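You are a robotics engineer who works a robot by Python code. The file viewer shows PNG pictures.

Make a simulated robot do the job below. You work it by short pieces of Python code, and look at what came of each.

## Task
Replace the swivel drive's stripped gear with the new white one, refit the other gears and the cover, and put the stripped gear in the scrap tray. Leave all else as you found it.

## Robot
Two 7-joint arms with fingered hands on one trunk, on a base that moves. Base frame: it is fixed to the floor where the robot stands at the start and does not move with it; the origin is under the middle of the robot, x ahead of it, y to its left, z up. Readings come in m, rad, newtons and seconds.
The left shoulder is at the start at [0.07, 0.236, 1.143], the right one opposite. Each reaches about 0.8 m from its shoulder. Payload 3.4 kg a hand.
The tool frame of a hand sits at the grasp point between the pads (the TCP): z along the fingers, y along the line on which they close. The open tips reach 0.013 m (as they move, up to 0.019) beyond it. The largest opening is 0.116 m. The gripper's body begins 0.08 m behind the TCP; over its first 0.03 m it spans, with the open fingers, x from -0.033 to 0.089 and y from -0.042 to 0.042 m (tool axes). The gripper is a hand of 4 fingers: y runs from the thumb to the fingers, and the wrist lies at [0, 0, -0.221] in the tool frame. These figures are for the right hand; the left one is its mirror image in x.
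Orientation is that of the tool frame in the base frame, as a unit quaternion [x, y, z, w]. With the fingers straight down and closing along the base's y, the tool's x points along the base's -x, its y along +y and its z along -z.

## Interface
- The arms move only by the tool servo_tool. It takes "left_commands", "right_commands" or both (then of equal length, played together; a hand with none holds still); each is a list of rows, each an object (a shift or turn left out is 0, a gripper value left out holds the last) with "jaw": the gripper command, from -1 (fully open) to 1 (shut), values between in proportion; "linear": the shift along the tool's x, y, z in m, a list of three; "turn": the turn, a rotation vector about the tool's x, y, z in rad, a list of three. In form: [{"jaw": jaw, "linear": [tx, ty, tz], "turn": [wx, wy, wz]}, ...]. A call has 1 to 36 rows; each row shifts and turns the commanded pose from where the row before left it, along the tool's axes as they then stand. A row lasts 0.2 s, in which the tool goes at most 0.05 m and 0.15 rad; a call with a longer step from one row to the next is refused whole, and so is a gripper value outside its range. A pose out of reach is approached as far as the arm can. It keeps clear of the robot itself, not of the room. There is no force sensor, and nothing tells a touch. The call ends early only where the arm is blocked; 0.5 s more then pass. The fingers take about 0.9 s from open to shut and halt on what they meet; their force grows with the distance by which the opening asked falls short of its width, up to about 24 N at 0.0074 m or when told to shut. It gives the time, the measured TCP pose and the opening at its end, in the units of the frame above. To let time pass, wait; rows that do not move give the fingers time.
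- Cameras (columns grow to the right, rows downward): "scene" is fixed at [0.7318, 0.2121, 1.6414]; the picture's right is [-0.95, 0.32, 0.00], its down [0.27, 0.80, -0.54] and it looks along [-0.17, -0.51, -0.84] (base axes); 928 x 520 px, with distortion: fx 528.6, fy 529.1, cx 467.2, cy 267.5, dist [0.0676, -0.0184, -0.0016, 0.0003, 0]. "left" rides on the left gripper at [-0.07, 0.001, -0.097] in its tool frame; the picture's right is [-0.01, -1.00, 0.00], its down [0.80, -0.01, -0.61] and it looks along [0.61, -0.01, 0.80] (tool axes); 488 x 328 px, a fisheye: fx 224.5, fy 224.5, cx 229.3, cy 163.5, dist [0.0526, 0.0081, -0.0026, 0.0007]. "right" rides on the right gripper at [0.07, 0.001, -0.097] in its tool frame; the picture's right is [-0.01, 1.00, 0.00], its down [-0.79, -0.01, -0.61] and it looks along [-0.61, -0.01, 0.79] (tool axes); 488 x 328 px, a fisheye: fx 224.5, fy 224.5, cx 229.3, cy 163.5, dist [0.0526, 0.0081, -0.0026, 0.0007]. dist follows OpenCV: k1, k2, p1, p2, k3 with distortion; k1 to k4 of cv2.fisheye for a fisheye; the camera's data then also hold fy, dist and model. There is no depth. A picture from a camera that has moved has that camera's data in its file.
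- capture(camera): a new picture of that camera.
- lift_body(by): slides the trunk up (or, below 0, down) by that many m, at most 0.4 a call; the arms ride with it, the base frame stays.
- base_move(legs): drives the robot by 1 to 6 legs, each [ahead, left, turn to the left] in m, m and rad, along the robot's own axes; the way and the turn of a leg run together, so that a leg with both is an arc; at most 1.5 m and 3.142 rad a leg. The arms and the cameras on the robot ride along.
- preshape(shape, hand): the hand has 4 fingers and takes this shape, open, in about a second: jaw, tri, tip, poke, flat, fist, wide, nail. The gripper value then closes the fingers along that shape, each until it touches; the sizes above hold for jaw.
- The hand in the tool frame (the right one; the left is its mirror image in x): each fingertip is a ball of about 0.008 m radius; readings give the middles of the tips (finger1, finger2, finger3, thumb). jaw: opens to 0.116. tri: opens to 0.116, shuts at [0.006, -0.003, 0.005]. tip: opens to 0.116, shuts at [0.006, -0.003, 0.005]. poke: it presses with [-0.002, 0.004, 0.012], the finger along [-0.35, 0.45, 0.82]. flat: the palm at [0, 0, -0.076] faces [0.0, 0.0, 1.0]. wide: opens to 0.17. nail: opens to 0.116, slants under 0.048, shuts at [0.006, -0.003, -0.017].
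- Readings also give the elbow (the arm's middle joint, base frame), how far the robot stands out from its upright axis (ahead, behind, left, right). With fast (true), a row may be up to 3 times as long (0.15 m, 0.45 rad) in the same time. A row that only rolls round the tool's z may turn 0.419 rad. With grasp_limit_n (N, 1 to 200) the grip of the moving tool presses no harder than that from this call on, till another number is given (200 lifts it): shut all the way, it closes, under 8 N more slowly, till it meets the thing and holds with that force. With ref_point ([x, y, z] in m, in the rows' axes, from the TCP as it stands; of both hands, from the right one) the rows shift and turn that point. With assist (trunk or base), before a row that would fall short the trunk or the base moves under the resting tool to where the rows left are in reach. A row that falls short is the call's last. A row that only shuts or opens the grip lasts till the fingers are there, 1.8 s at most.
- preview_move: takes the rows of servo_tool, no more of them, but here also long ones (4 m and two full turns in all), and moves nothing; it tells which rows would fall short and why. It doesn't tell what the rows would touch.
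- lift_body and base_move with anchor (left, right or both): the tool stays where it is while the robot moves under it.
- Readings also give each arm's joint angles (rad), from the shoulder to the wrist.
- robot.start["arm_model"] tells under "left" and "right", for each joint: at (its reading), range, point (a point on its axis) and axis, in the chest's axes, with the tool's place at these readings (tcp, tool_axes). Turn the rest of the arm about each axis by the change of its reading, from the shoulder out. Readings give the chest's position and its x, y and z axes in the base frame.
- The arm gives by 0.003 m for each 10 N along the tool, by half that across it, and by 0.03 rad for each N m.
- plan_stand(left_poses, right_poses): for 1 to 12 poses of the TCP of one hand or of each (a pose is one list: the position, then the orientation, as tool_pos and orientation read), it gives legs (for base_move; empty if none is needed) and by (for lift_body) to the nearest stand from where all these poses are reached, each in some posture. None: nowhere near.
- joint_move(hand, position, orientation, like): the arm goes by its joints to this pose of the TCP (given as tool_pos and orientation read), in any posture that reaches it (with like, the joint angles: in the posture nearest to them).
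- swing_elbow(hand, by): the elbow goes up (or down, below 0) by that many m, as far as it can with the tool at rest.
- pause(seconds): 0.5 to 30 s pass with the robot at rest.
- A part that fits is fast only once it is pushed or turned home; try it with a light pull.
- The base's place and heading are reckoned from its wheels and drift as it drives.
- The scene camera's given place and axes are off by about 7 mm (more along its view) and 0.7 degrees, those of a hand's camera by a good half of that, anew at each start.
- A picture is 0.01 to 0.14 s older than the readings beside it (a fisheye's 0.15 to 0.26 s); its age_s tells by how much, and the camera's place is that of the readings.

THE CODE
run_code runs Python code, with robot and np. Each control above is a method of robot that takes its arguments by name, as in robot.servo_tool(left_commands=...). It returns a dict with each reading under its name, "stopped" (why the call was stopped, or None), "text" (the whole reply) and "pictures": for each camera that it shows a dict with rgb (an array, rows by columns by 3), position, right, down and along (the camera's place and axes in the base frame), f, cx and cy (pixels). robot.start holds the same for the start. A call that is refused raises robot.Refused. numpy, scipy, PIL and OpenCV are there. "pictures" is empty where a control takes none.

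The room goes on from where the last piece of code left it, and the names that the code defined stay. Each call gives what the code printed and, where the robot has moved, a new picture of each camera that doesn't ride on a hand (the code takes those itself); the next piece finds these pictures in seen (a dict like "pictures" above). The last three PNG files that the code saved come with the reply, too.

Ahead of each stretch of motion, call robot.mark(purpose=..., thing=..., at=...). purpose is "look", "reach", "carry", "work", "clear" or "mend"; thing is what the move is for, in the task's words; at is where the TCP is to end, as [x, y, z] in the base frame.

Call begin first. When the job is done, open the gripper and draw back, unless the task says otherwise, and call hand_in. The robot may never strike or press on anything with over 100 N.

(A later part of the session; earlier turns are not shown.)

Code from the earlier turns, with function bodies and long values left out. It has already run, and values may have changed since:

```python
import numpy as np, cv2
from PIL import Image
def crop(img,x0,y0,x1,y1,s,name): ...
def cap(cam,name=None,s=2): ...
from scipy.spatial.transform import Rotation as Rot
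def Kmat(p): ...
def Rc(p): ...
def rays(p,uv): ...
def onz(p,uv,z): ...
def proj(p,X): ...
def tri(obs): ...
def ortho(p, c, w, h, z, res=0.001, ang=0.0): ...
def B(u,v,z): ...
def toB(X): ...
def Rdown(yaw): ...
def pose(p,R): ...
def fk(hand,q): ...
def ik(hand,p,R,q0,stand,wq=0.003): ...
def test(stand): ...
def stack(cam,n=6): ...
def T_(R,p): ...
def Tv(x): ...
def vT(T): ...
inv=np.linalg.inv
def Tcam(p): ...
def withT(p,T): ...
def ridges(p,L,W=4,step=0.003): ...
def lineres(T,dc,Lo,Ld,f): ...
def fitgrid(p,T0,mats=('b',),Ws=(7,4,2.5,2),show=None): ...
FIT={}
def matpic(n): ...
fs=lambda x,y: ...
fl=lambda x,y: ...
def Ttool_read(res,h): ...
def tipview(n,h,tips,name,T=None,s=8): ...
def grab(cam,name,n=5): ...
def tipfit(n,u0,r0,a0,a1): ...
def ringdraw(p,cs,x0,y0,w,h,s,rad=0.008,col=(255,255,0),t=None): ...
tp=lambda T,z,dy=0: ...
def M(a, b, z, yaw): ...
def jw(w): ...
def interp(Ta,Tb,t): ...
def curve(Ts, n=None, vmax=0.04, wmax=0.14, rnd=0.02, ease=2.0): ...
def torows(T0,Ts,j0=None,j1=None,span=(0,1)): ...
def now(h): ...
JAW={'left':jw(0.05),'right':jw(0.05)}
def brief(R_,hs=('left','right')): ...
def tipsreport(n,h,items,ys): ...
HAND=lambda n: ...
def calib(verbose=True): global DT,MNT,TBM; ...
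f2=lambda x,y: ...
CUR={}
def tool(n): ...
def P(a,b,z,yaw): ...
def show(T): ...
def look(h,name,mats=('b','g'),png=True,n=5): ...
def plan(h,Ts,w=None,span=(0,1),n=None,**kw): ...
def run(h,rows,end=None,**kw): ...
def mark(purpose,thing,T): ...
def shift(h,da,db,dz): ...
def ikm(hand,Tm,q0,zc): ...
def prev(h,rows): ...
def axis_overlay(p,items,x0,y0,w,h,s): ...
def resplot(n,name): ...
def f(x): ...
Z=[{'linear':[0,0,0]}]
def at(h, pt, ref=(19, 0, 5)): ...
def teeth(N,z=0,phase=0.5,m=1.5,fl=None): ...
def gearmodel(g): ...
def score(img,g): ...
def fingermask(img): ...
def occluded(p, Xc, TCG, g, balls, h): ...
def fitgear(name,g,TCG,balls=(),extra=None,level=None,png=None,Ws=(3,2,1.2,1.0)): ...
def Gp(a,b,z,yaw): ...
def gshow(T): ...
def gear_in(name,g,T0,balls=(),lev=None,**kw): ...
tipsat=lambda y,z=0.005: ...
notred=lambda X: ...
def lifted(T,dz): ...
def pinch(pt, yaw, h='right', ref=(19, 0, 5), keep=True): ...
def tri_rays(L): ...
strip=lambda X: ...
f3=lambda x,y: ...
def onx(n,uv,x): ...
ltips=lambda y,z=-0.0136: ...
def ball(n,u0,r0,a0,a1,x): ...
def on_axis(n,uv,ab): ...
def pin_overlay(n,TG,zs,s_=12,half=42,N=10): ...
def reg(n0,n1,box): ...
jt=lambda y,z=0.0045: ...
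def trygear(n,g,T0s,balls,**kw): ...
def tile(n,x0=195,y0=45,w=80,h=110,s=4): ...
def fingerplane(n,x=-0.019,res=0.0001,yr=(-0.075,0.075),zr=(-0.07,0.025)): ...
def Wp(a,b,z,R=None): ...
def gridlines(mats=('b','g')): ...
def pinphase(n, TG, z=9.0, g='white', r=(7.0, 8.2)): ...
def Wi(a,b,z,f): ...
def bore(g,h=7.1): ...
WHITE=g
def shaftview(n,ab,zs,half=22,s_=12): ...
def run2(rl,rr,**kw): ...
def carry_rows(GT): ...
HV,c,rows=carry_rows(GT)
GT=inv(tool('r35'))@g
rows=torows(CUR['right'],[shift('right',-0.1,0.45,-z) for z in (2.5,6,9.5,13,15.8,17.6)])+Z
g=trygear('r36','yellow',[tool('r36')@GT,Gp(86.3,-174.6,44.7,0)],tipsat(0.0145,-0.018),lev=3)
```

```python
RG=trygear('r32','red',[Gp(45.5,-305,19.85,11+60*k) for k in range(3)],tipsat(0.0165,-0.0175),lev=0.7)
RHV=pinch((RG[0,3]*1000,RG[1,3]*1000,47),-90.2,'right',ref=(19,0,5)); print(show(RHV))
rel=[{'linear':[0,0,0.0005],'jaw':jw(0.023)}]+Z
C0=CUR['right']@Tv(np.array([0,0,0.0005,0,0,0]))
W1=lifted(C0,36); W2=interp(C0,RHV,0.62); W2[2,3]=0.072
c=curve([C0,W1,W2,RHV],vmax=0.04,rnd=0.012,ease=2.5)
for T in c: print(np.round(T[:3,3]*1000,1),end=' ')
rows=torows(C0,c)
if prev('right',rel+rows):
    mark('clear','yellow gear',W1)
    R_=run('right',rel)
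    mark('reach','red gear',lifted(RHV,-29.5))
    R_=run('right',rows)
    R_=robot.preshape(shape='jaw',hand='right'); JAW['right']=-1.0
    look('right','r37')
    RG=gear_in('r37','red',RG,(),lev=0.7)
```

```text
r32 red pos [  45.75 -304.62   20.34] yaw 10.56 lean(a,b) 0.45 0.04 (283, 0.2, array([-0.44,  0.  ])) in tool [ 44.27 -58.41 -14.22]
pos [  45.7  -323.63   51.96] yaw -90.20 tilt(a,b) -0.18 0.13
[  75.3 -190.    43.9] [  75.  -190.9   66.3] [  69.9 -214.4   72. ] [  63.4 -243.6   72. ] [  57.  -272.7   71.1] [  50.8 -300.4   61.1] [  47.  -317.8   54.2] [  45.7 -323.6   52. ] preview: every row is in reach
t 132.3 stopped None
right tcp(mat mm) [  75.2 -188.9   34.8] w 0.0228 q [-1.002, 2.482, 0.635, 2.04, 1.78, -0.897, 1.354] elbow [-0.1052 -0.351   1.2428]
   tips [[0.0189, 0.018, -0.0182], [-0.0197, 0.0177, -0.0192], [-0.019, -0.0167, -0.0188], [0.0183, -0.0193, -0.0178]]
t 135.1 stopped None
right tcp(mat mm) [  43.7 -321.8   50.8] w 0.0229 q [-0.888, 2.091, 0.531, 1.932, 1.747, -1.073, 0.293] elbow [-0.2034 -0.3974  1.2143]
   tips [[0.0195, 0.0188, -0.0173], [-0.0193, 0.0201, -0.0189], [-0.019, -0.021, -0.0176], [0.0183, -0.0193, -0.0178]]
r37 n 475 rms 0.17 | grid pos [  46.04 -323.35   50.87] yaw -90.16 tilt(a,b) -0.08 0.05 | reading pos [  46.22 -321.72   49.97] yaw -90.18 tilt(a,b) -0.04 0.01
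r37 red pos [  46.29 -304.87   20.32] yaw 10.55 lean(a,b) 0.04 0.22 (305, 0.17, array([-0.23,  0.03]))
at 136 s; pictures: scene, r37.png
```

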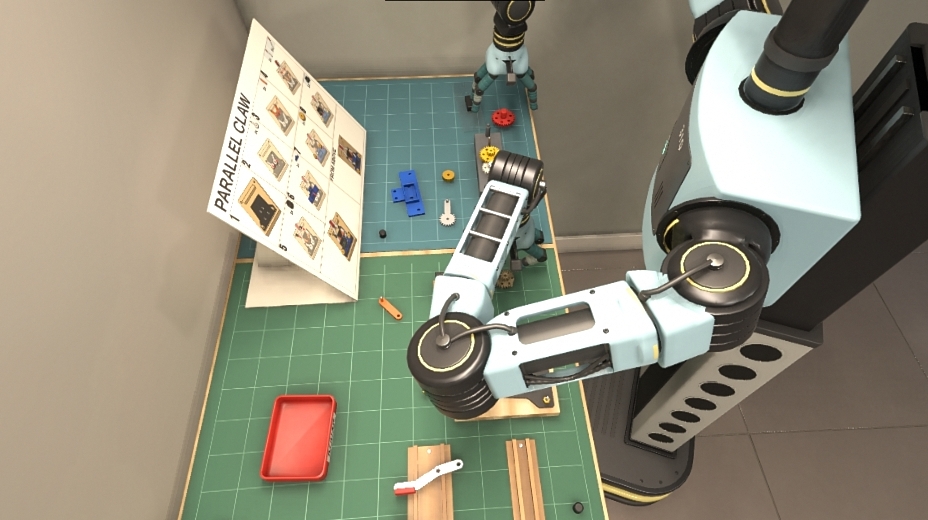

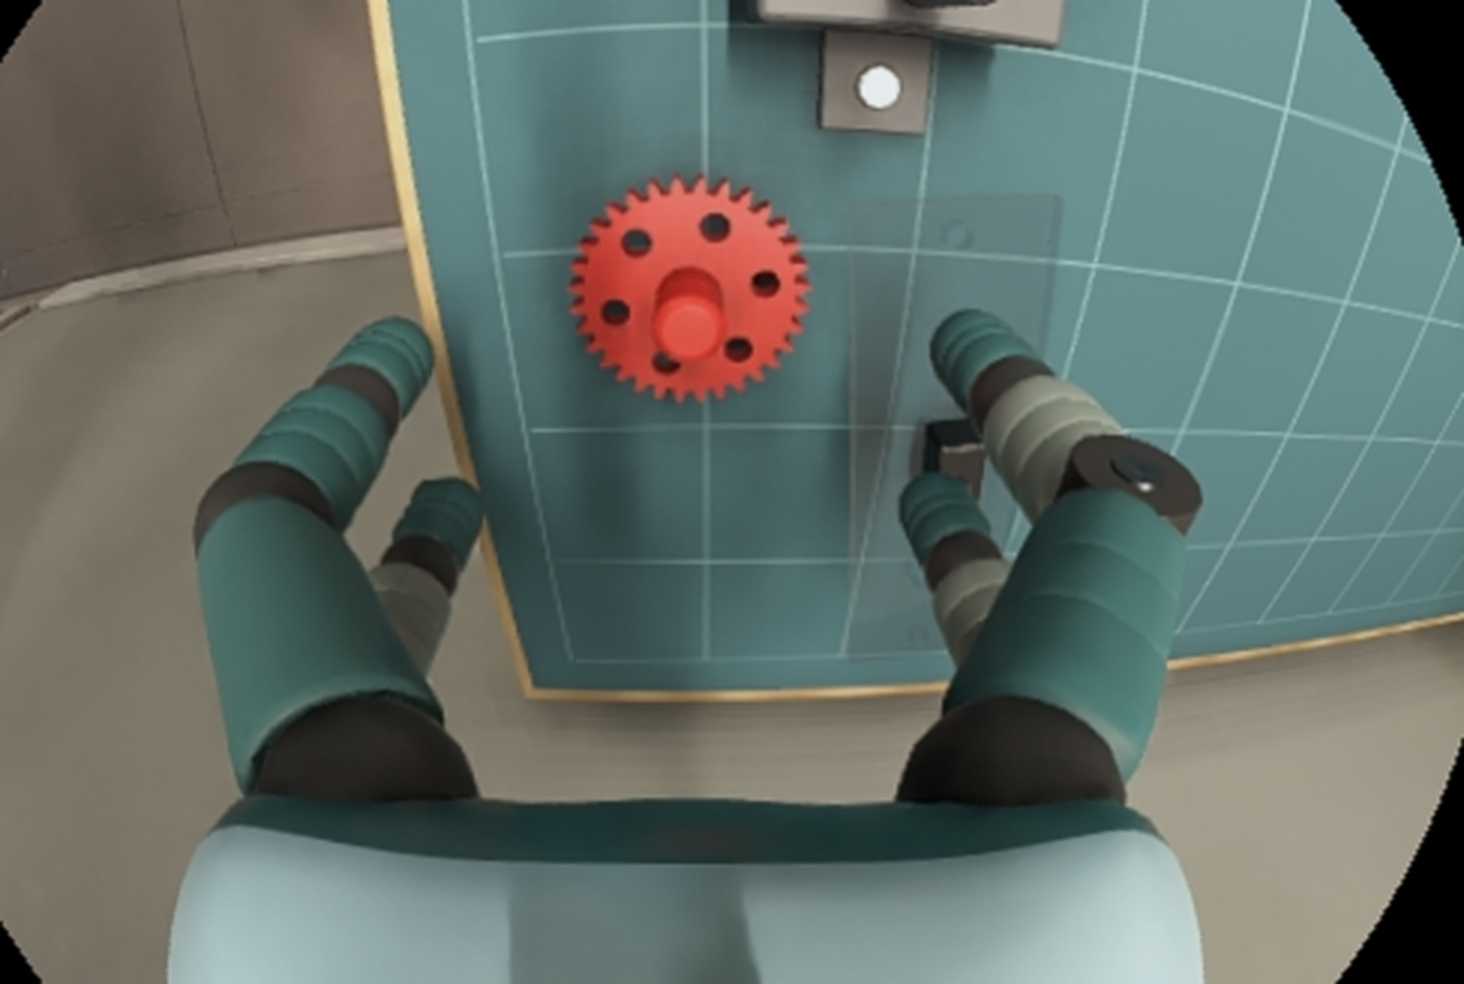

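```python
G1=pinch((46.2,-304.85,17.6),-90.7,'right',ref=(19,0.2,5)); print(show(G1))
mark('reach','red gear',G1)
C0=CUR['right']; Ts=[interp(C0,G1,f) for f in (0.04,0.16,0.36,0.6,0.8,0.94,1.0)]
rows=torows(C0,Ts,JAW['right'],jw(0.057),(0,0.45))+Z*2
if prev('right',rows):
    R_=run('right',rows,grasp_limit_n=8)
    look('right','r38')
    g=gear_in('r38','red',RG,tipsat(0.0365),lev=0.7); print(np.round((inv(tool('r38'))@g)[:3,3]*1000,2))
```

```text
pos [  45.77 -323.85   22.58] yaw -90.70 tilt(a,b) -0.08 0.05
preview: every row is in reach
t 137.9 stopped None
right tcp(mat mm) [  43.7 -323.7   23.2] w 0.0564 q [-0.953, 2.14, 0.494, 1.901, 1.738, -0.977, 0.309] elbow [-0.1865 -0.3939  1.2127]
   tips [[0.0191, 0.0361, 0.0053], [-0.0192, 0.0368, 0.0049], [-0.0187, -0.0357, 0.0037], [0.0195, -0.0356, 0.0048]]
r38 n 394 rms 0.19 | grid pos [  45.41 -324.08   23.61] yaw -90.65 tilt(a,b) -0.28 0.12 | reading pos [  46.69 -322.66   22.99] yaw -90.66 tilt(a,b) -0.27 0.09
r38 red pos [  46.26 -304.98   20.42] yaw 10.53 lean(a,b) 0.19 0.10 (297, 0.18, array([-0.33,  0.02]))
[19.11  0.64  3.23]
at 138 s; pictures: scene, r38.png
```

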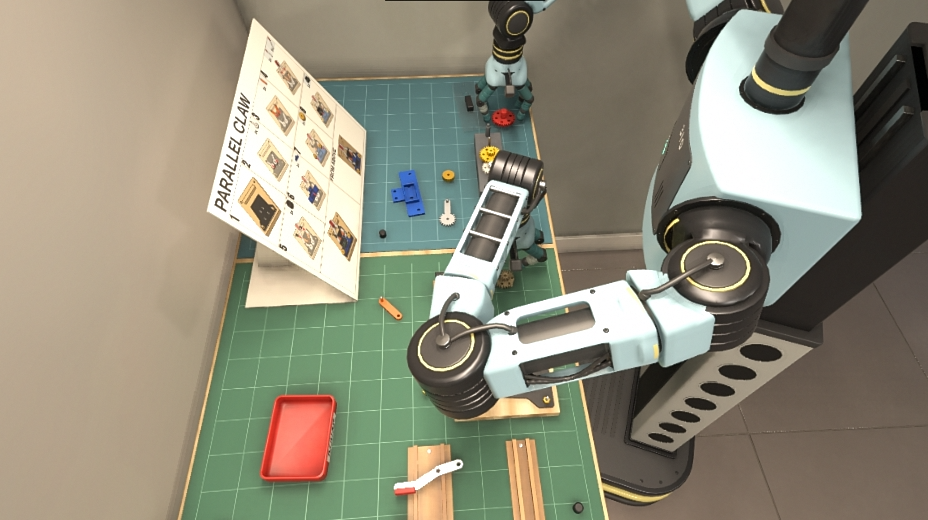

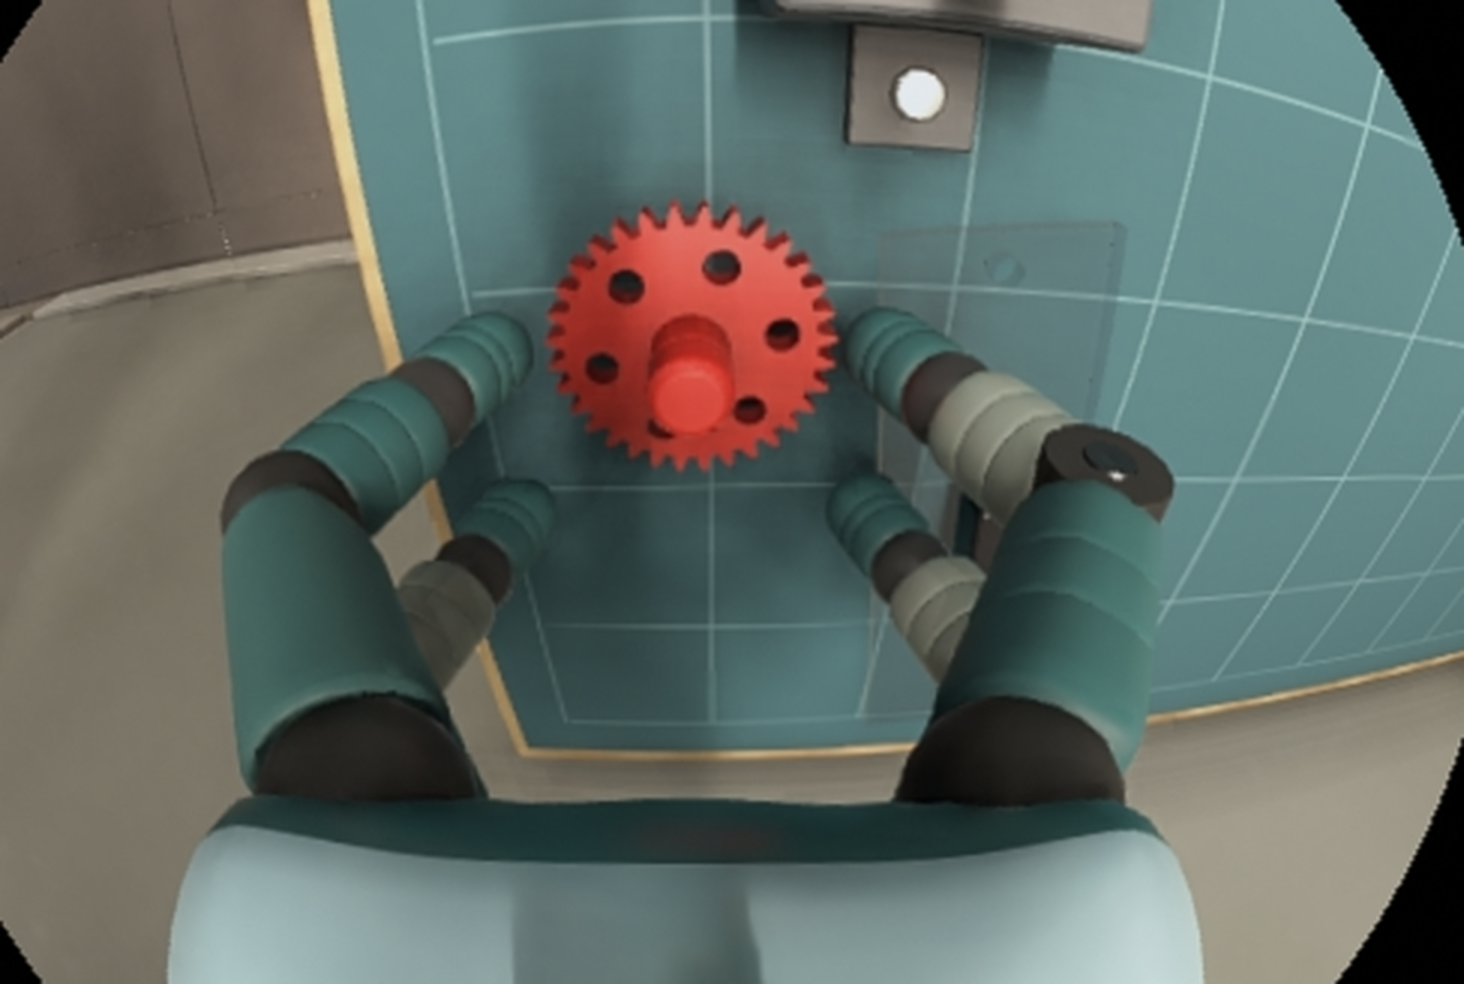

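```python
rows=torows(CUR['right'],[shift('right',0.45,0.1,-1.2)])+[{'jaw':1.0}]
R_=run('right',rows,grasp_limit_n=8)
look('right','r39')
g=gear_in('r39','red',g,tipsat(0.032),lev=3); GT=inv(tool('r39'))@g; print(np.round(GT[:3,3]*1000,2))
```

```text
t 139.1 stopped None
right tcp(mat mm) [  45.7 -322.1   22.2] w 0.0433 q [-0.962, 2.145, 0.497, 1.895, 1.738, -0.972, 0.309] elbow [-0.1793 -0.3933  1.2122]
   tips [[0.0186, 0.033, 0.0053], [-0.0187, 0.0247, 0.0053], [-0.0187, -0.0239, 0.0047], [0.019, -0.0324, 0.0055]]
r39 n 391 rms 0.20 | grid pos [  46.36 -323.99   21.66] yaw -90.64 tilt(a,b) -0.19 0.15 | reading pos [  45.28 -321.78   21.35] yaw -90.71 tilt(a,b) -0.14 0.12
r39 red pos [  47.24 -304.99   20.57] yaw 10.59 lean(a,b) 0.34 -0.03 (268, 0.15, array([-0.39, -0.  ]))
[19.    0.67  1.14]
at 139 s; pictures: scene, r39.png
```

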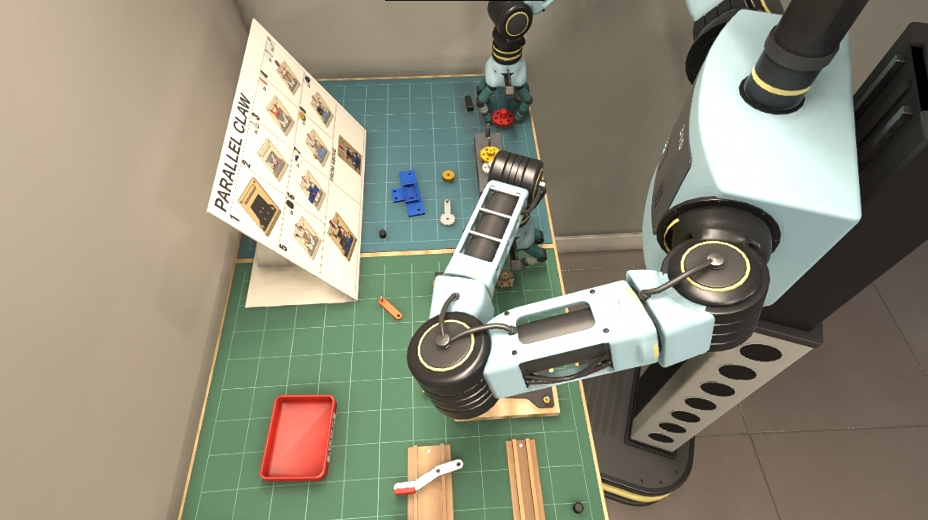

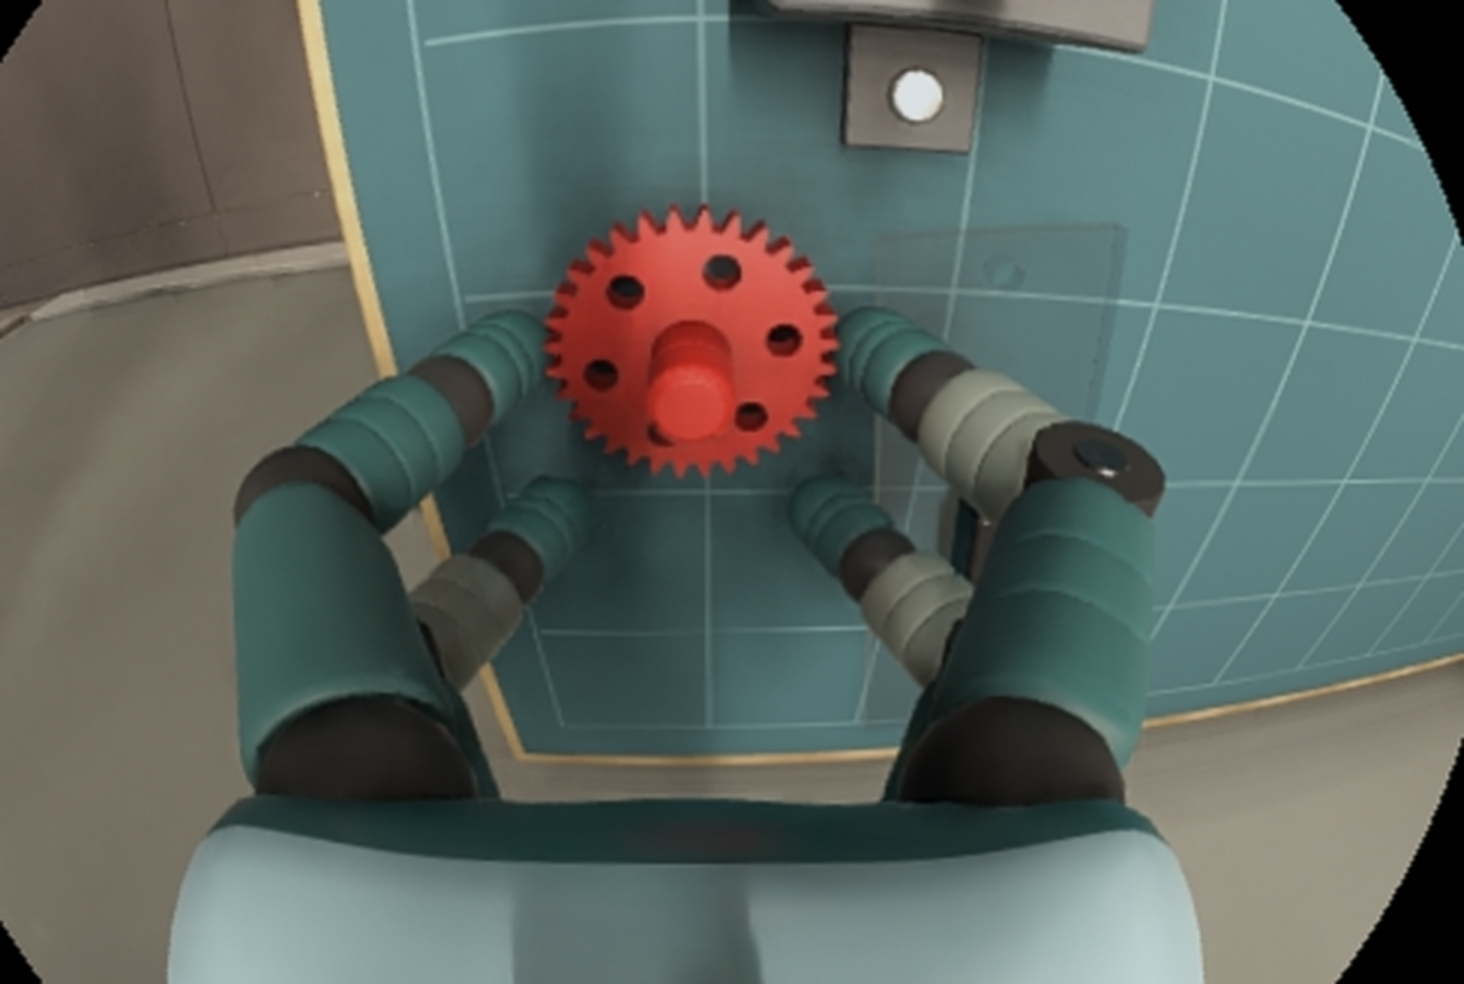

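```python
def yawof(T): return Rot.from_matrix(T[:3,:3]@np.diag([-1.,1,-1])).as_euler('zyx',degrees=True)[0]
def gyaw(g): return np.degrees(np.arctan2(g[1,0],g[0,0]))
HV=pinch((86.35,-206.9,59.5+5.5+20.2),yawof(CUR['right'])-gyaw(g)+11.35,'right',ref=tuple(GT[:3,3]*1000)); print(show(HV),gshow(HV@GT))
W1=shift('right',0,0,45); W2=interp(CUR['right'],HV,0.45); W2[2,3]=0.094; W3=HV.copy(); W3[2,3]=0.096
c=curve([CUR['right'],W1,W2,W3,HV],vmax=0.035,rnd=0.012,ease=2.6)
for T in c: print(np.round((T@GT@np.array([0,0,-.0202,1]))[:3]*1000,1),end=' ')
rows=torows(CUR['right'],c)+Z*2
if prev('right',rows+torows(HV,[lifted(HV,-17),lifted(HV,-35)])):
    mark('carry','red gear',lifted(HV,-34.5))
    R_=run('right',rows)
    look('right','r40')
    g=trygear('r40','red',[tool('r40')@GT],tipsat(0.032),lev=6); print(bore(g,20.2))
    y_=trygear('r40','yellow',[Gp(86.4,-174.6,44.7,0)],tipsat(0.032),lev=0.5,extra=lambda X:X[:,1]>3)
    w_=trygear('r40','white',[WHITE],(),lev=0.5,extra=lambda X:X[:,1]>-4)
```

```text
pos [  85.72 -225.91   86.3 ] yaw -89.88 tilt(a,b) -0.19 0.14 pos [  86.35 -206.9    85.2 ] yaw 11.35 lean(a,b) 0.34 -0.02
[  47.1 -305.     6.4] [  47.1 -305.    24.3] [  49.8 -298.4   49.1] [  59.6 -273.7   64.8] [  70.3 -246.8   73.2] [  81.  -220.    74.2] [  85.7 -208.2   69.5] [  86.2 -206.9   65. ] preview: every row is in reach
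t 141.3 stopped None
right tcp(mat mm) [  82.7 -224.8   86.9] w 0.0307 q [-0.894, 2.374, 0.658, 1.995, 1.885, -1.042, 0.55] elbow [-0.1371 -0.3619  1.258 ]
   tips [[0.0191, 0.0304, 0.0043], [-0.0187, 0.006, 0.004], [-0.019, -0.006, 0.003], [0.0184, -0.0297, 0.0045]]
r40 n 440 rms 0.17 | grid pos [  85.15 -226.     86.95] yaw -90.19 tilt(a,b) -0.08 -0.03 | reading pos [  86.12 -224.91   86.3 ] yaw -90.29 tilt(a,b) -0.10 -0.10
r40 red pos [  85.78 -207.2    85.69] yaw 10.88 lean(a,b) 1.00 1.35 (267, 0.2, array([-0.41,  0.03])) in tool [18.8   0.57  1.24]
[  85.4271 -207.674    65.501 ]
r40 yellow pos [  86.4  -174.57   44.35] yaw -0.05 lean(a,b) -0.06 0.05 (108, 0.21, array([-0.06, -0.11])) in tool [51.45  1.14 42.57]
at 141 s; pictures: scene, r40.png
```

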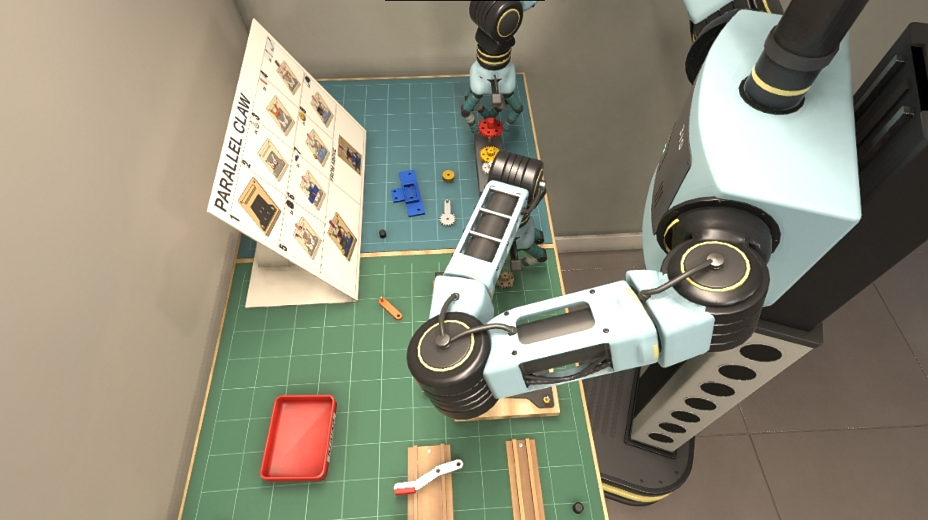

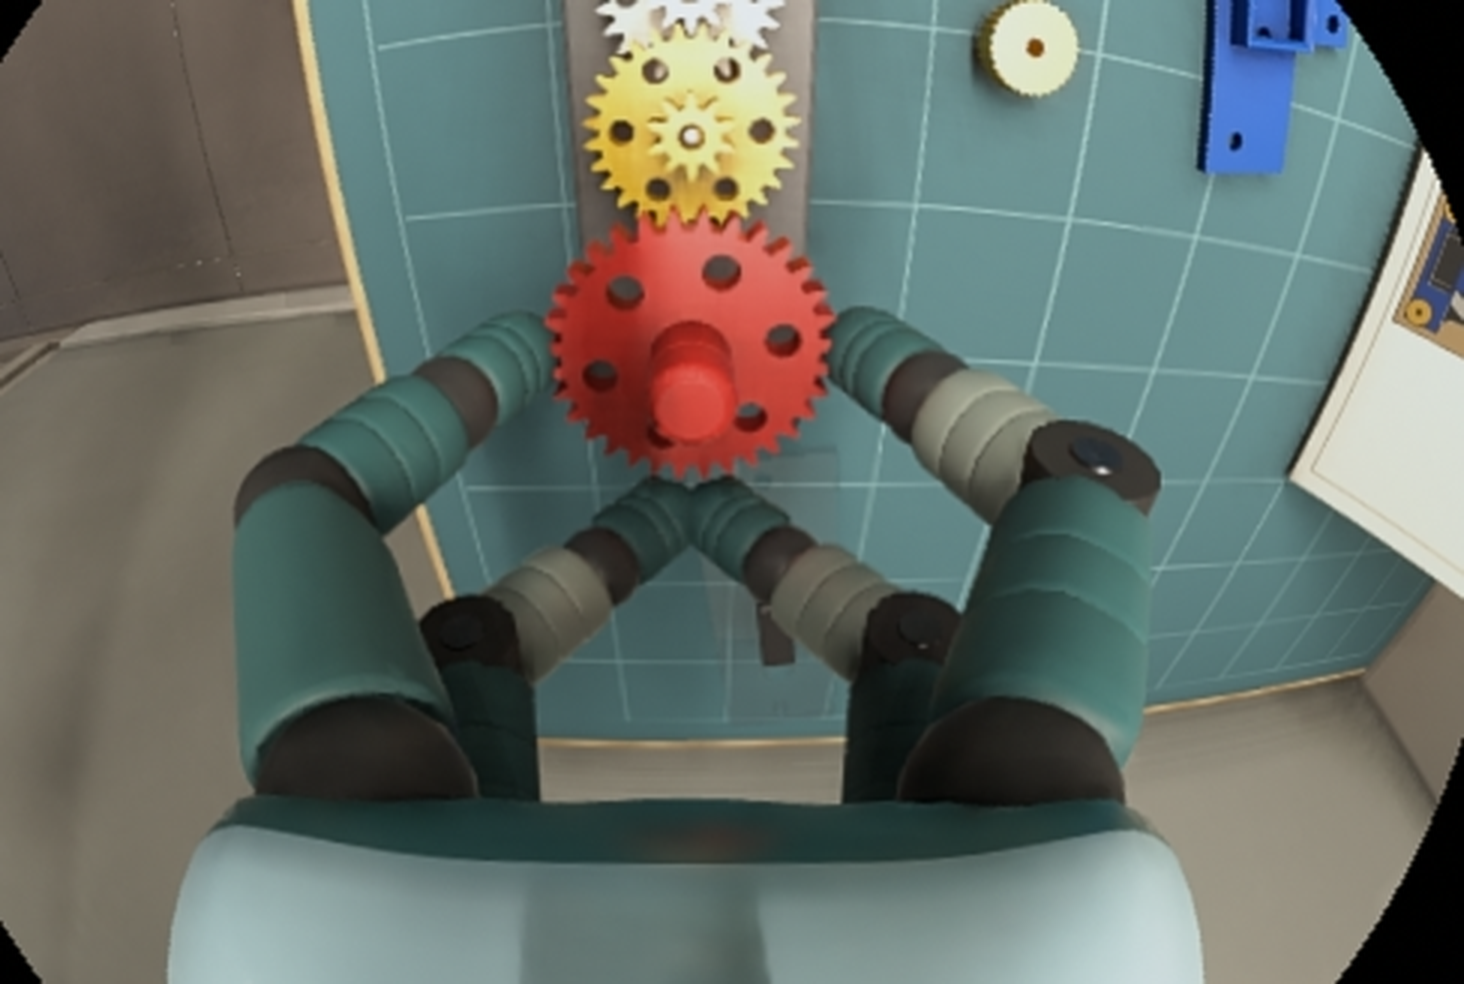

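```python
GT=inv(tool('r40'))@g
def turned(h,pt,dyaw,ref):
    return pinch(pt,yawof(CUR[h])+dyaw,h,ref=ref)
p0=g[:3,3]*1000; ref=tuple(GT[:3,3]*1000)
Ts=[turned('right',p0+np.array([0.8*f,0.55*f,-z]),0.35*f,ref) for f,z in ((0.7,1.5),(1,4),(1,6.8),(1,9.6),(1,12))]
R_=run('right',torows(CUR['right'],Ts)+Z)
look('right','r41')
g=trygear('r41','red',[tool('r41')@GT],tipsat(0.031),lev=6); print(bore(g,20.2))
```

```text
t 143.0 stopped None
right tcp(mat mm) [  84.8 -223.2   73.7] w 0.0307 q [-0.925, 2.388, 0.653, 1.983, 1.868, -1.014, 0.548] elbow [-0.132  -0.3616  1.2526]
   tips [[0.0191, 0.0304, 0.0043], [-0.0187, 0.006, 0.004], [-0.019, -0.006, 0.003], [0.0184, -0.0297, 0.0045]]
r41 n 451 rms 0.18 | grid pos [  86.42 -224.72   74.76] yaw -89.66 tilt(a,b) -0.13 0.09 | reading pos [  86.57 -224.69   74.64] yaw -89.65 tilt(a,b) -0.06 0.03
r41 red pos [  86.84 -205.74   73.59] yaw 11.41 lean(a,b) 1.05 4.43 (260, 0.18, array([-0.43, -0.01])) in tool [18.97  0.54  1.21]
[  86.4734 -207.3021   53.4492]
at 143 s; pictures: scene, r41.png
```

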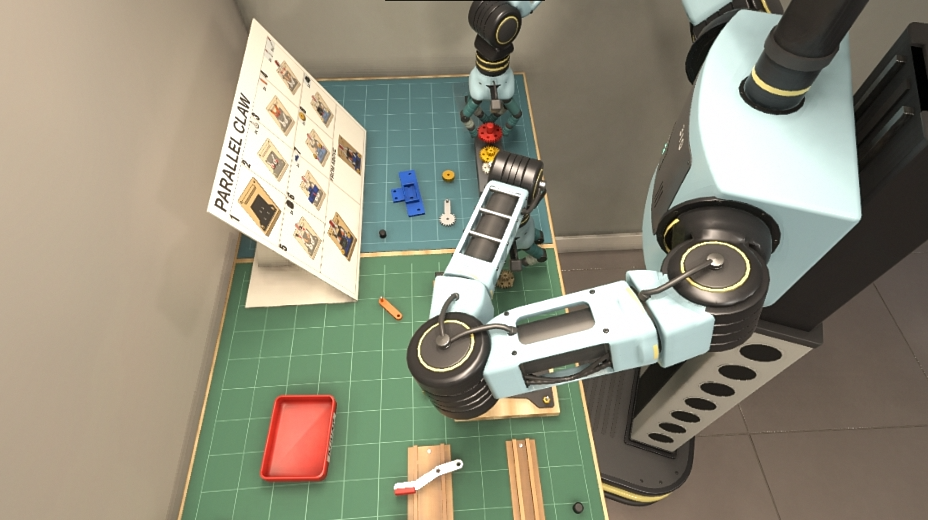

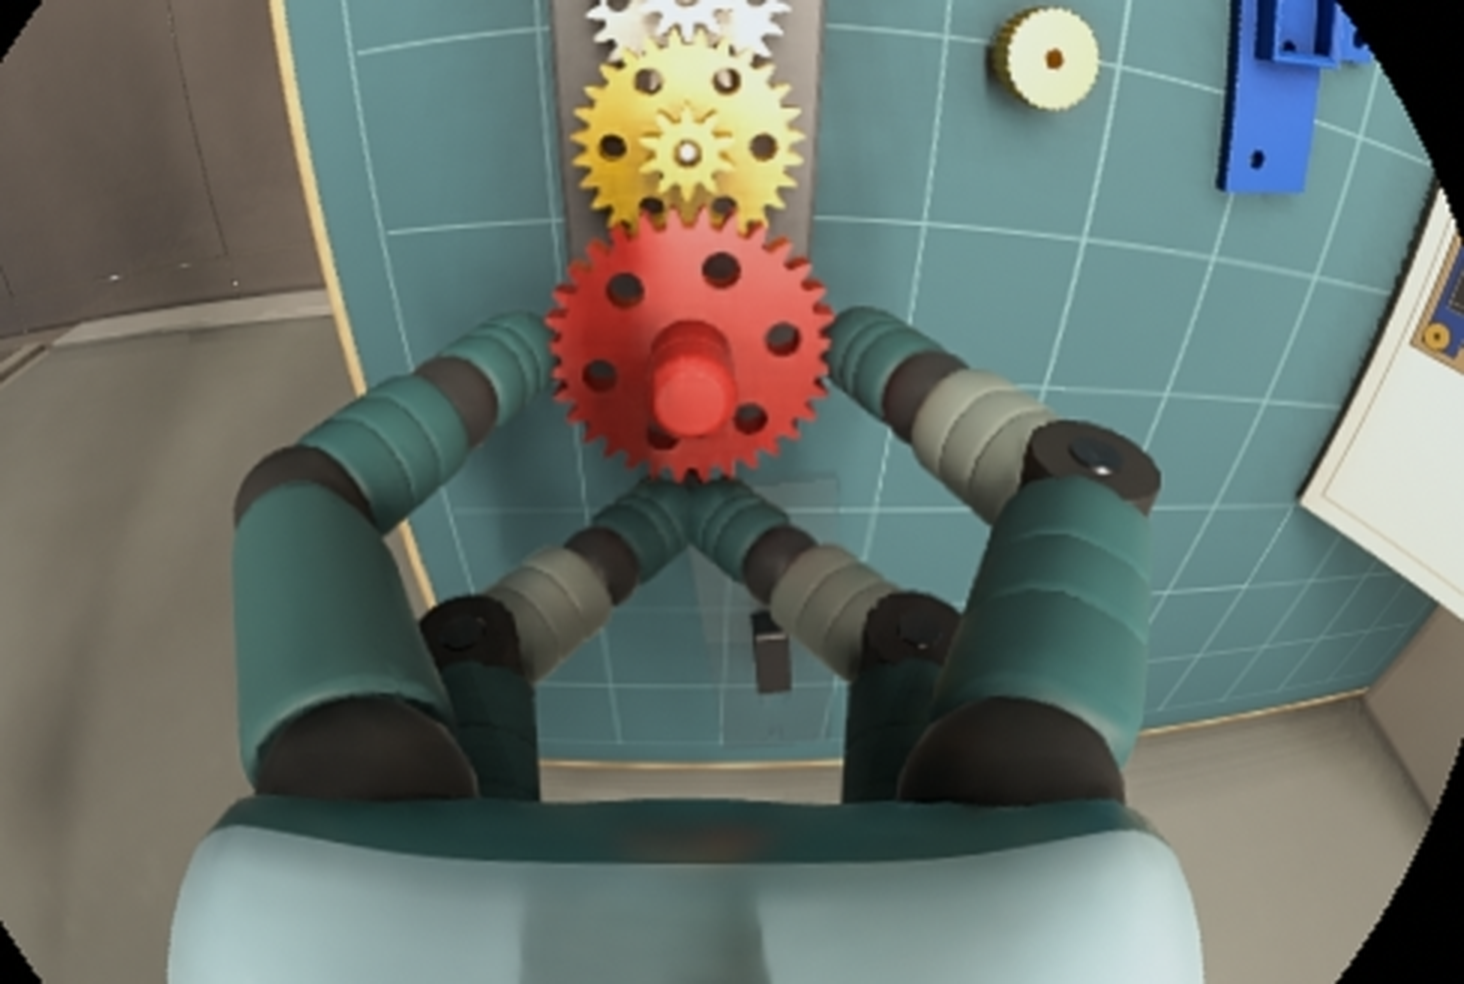

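```python
rows=torows(CUR['right'],[shift('right',-0.25,-1.05,-0.3)])+Z+[dict(Z[0],jaw=jw(0.022))]+Z*2
R_=run('right',rows)
look('right','r42')
g=trygear('r42','red',[tool('r42')@GT,Gp(86.4,-206.9,50.3,11.3),Gp(86.4,-206.9,58.5,11.3)],tipsat(0.031),lev=6); print(bore(g,20.2))
```

```text
t 144.0 stopped None
right tcp(mat mm) [  84.  -225.1   74.8] w 0.0307 q [-0.923, 2.386, 0.651, 1.983, 1.868, -1.014, 0.546] elbow [-0.1333 -0.3625  1.2531]
   tips [[0.0191, 0.0304, 0.0043], [-0.0187, 0.006, 0.004], [-0.019, -0.006, 0.003], [0.0184, -0.0297, 0.0045]]
r42 n 446 rms 0.21 | grid pos [  86.06 -226.09   74.4 ] yaw -89.69 tilt(a,b) -0.07 0.09 | reading pos [  86.12 -224.37   74.22] yaw -89.70 tilt(a,b) 0.05 0.13
r42 red pos [  86.53 -207.37   73.16] yaw 11.47 lean(a,b) 0.84 -0.19 (260, 0.18, array([-0.43, -0.  ])) in tool [18.72  0.57  1.26]
[  86.2345 -207.2986   52.9657]
at 144 s; pictures: scene, r42.png
```

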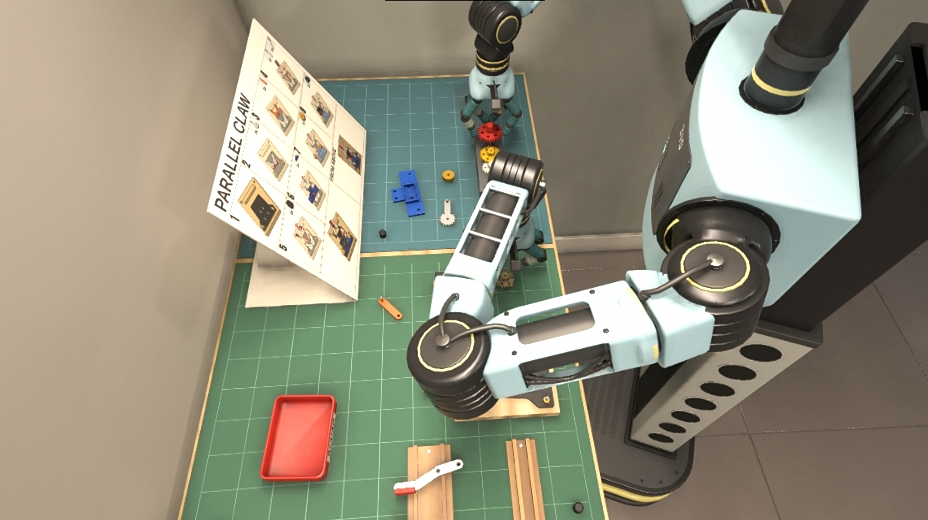

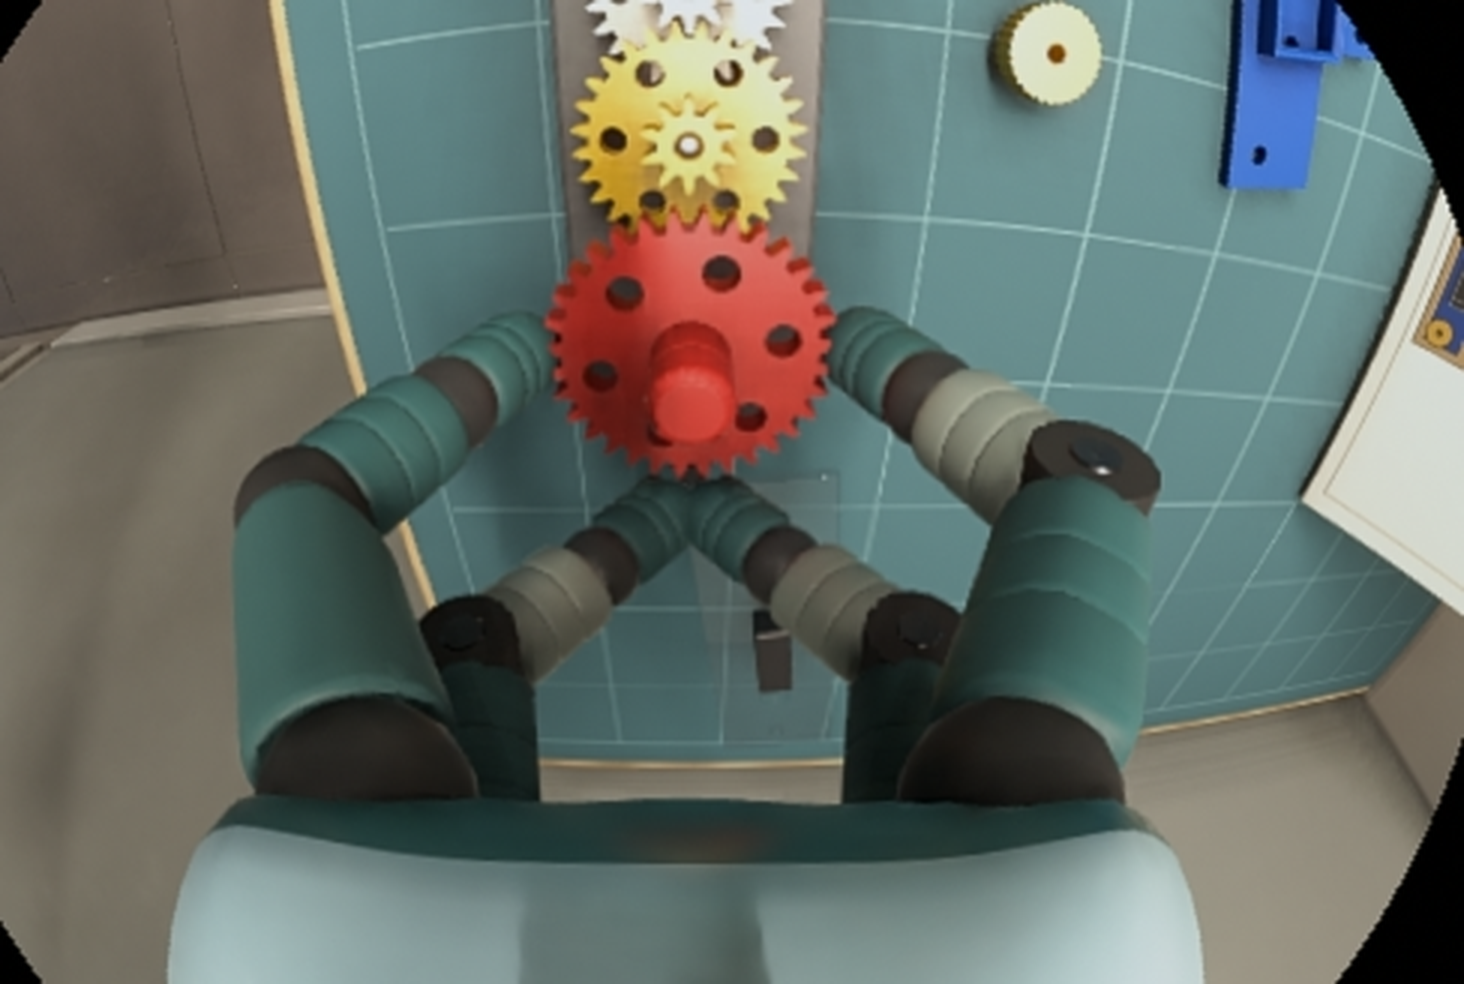

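```python
R_=run('right',[dict(Z[0],jaw=jw(0.038))]+Z*2)
look('right','r43')
g=trygear('r43','red',[tool('r43')@GT,Gp(86.4,-206.9,50.3,11.3),Gp(86.4,-206.9,58.5,11.3)],tipsat(0.031),lev=6); print(bore(g,20.2))
```

```text
t 145.2 stopped None
right tcp(mat mm) [  83.9 -225.1   74.9] w 0.0387 q [-0.923, 2.386, 0.651, 1.983, 1.868, -1.014, 0.546] elbow [-0.1333 -0.3625  1.2531]
   tips [[0.019, 0.0294, 0.0054], [-0.0194, 0.025, 0.0037], [-0.0186, -0.0247, 0.0038], [0.0192, -0.0282, 0.0045]]
r43 n 469 rms 0.21 | grid pos [  86.05 -226.1    74.48] yaw -89.68 tilt(a,b) -0.06 0.10 | reading pos [  86.12 -224.36   74.21] yaw -89.70 tilt(a,b) 0.04 0.13
r43 red pos [  86.36 -207.09   49.92] yaw 11.78 lean(a,b) 0.15 -0.05 (297, 0.21, array([-0.3 ,  0.03])) in tool [18.96  0.44 24.59]
[  86.3038 -207.0749   29.724 ]
at 145 s; pictures: scene, r43.png
```

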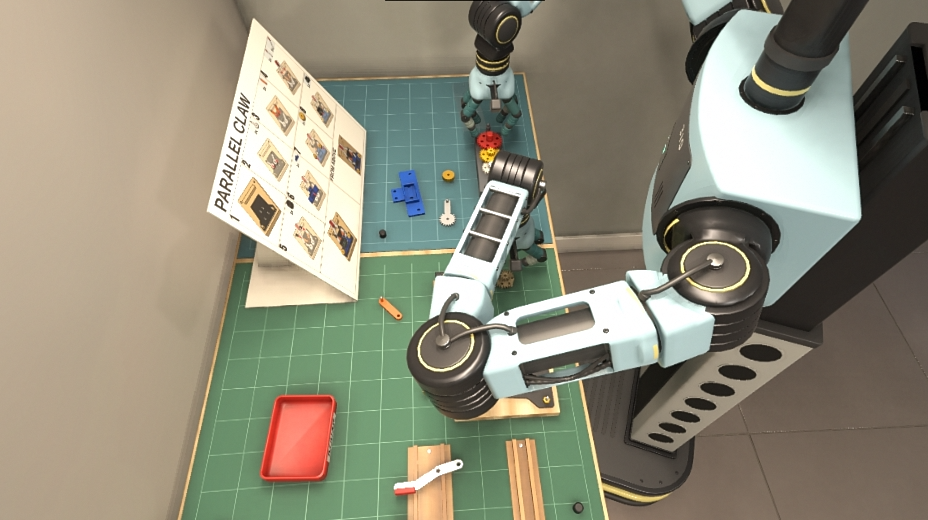

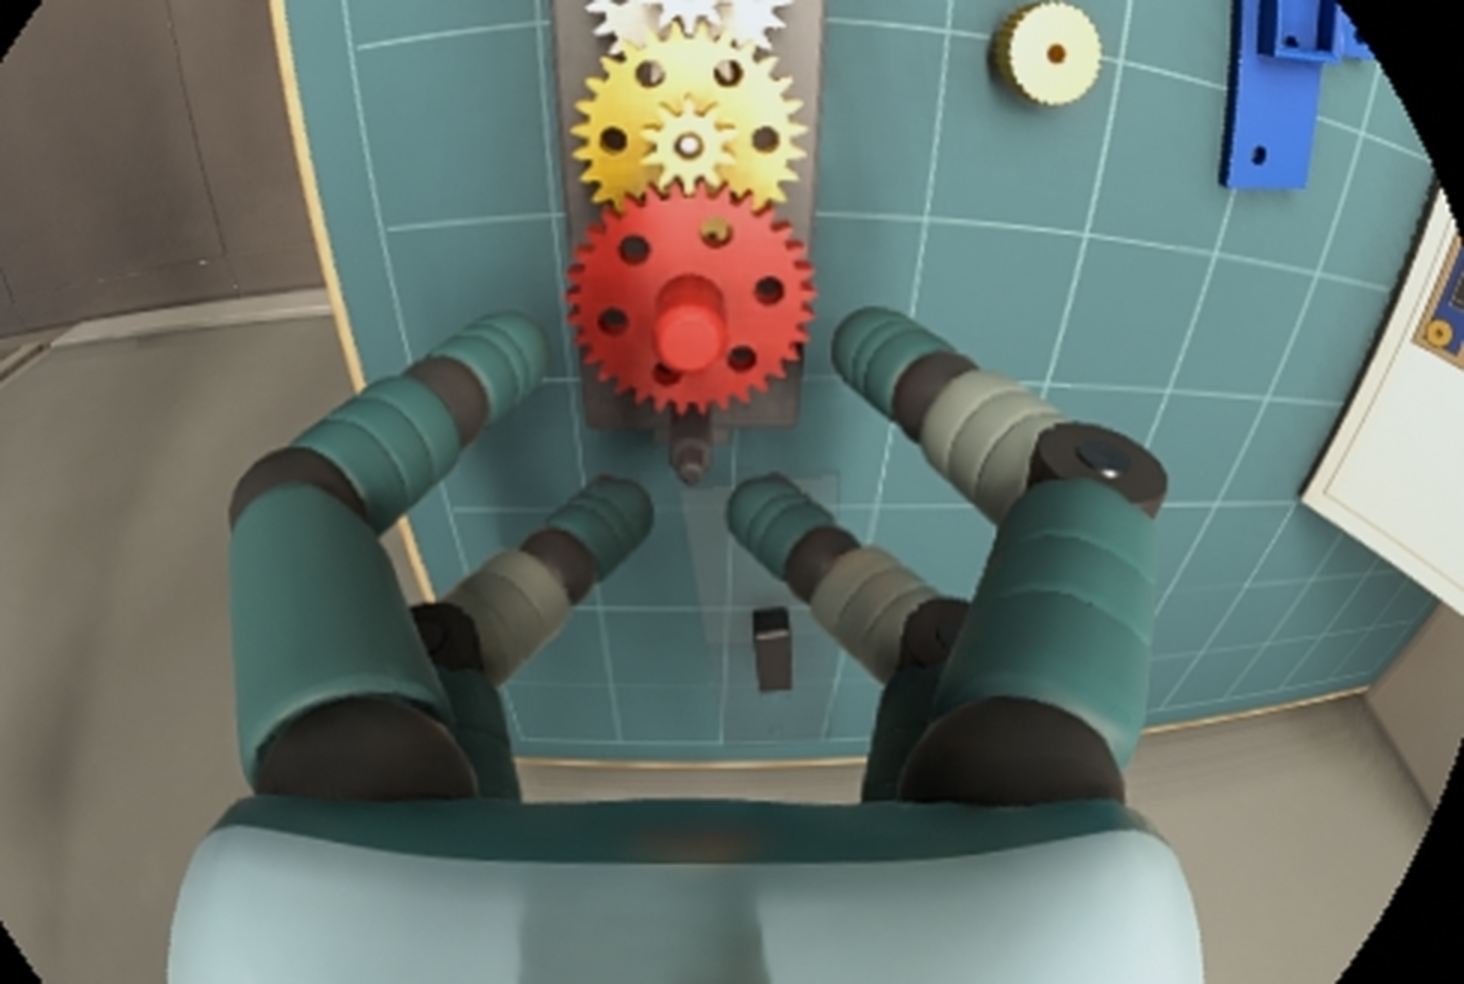

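```python
RED=g
def orth(n,c,w,h,z,res=0.0002,gain=3):
    im=ortho(matpic(n),(c[0]/1000,c[1]/1000),w/1000,h/1000,z/1000,res,0).astype(float)
    bg=cv2.GaussianBlur(im,(0,0),25); out=np.clip(bg*0.5+64+gain*(im-bg),0,255).astype(np.uint8)
    H,W=out.shape[:2]
    for b in np.arange(np.ceil((c[1]-w/2)/10)*10,c[1]+w/2,10):
        j=int(W/2-(b-c[1])/1000/res); cv2.line(out,(j,0),(j,8),(255,255,0),1); cv2.putText(out,str(int(b)),(j-18,20),0,0.38,(255,255,0),1)
    for a in np.arange(np.ceil((c[0]-h/2)/10)*10,c[0]+h/2,10):
        i=int(H/2-(a-c[0])/1000/res); cv2.line(out,(0,i),(8,i),(255,255,0),1); cv2.putText(out,str(int(a)),(10,i+4),0,0.38,(255,255,0),1)
    cv2.putText(out,f'{n} z={z}',(50,45),0,0.6,(255,255,0),2); return out
print([(n,show(tool(n))) for n in ('r4','r5','r6','r7','r14','r20','r30','r37') if n in FIT])
Image.fromarray(np.vstack([orth(n,(118,-360),180,80,3,res=0.00015) for n in ('r37','r38','r30')])).save('cov1.png')
Image.fromarray(np.vstack([orth(n,(86,-168),180,80,57.5,res=0.00015) for n in ('r2','r3','r4')])).save('cov2.png')
```

```text
[('r4', 'pos [  85.73 -166.22   74.29] yaw -90.05 tilt(a,b) -0.44 -0.12'), ('r5', 'pos [  86.25 -166.16  103.93] yaw -90.10 tilt(a,b) -0.37 -0.16'), ('r6', 'pos [ 176.5  -283.57   60.87] yaw -89.66 tilt(a,b) -0.01 0.40'), ('r7', 'pos [ 118.77 -358.59   21.58] yaw -90.10 tilt(a,b) 0.20 -0.17'), ('r14', 'pos [  44.95 -323.37   31.85] yaw -90.15 tilt(a,b) -0.16 0.59'), ('r20', 'pos [  84.09 -369.1    92.3 ] yaw -94.18 tilt(a,b) -0.35 0.19'), ('r30', 'pos [  83.94 -369.08   92.1 ] yaw -94.17 tilt(a,b) -0.33 0.26'), ('r37', 'pos [  46.04 -323.35   50.87] yaw -90.16 tilt(a,b) -0.08 0.05')]
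at 145 s; pictures: cov1.png, cov2.png
```

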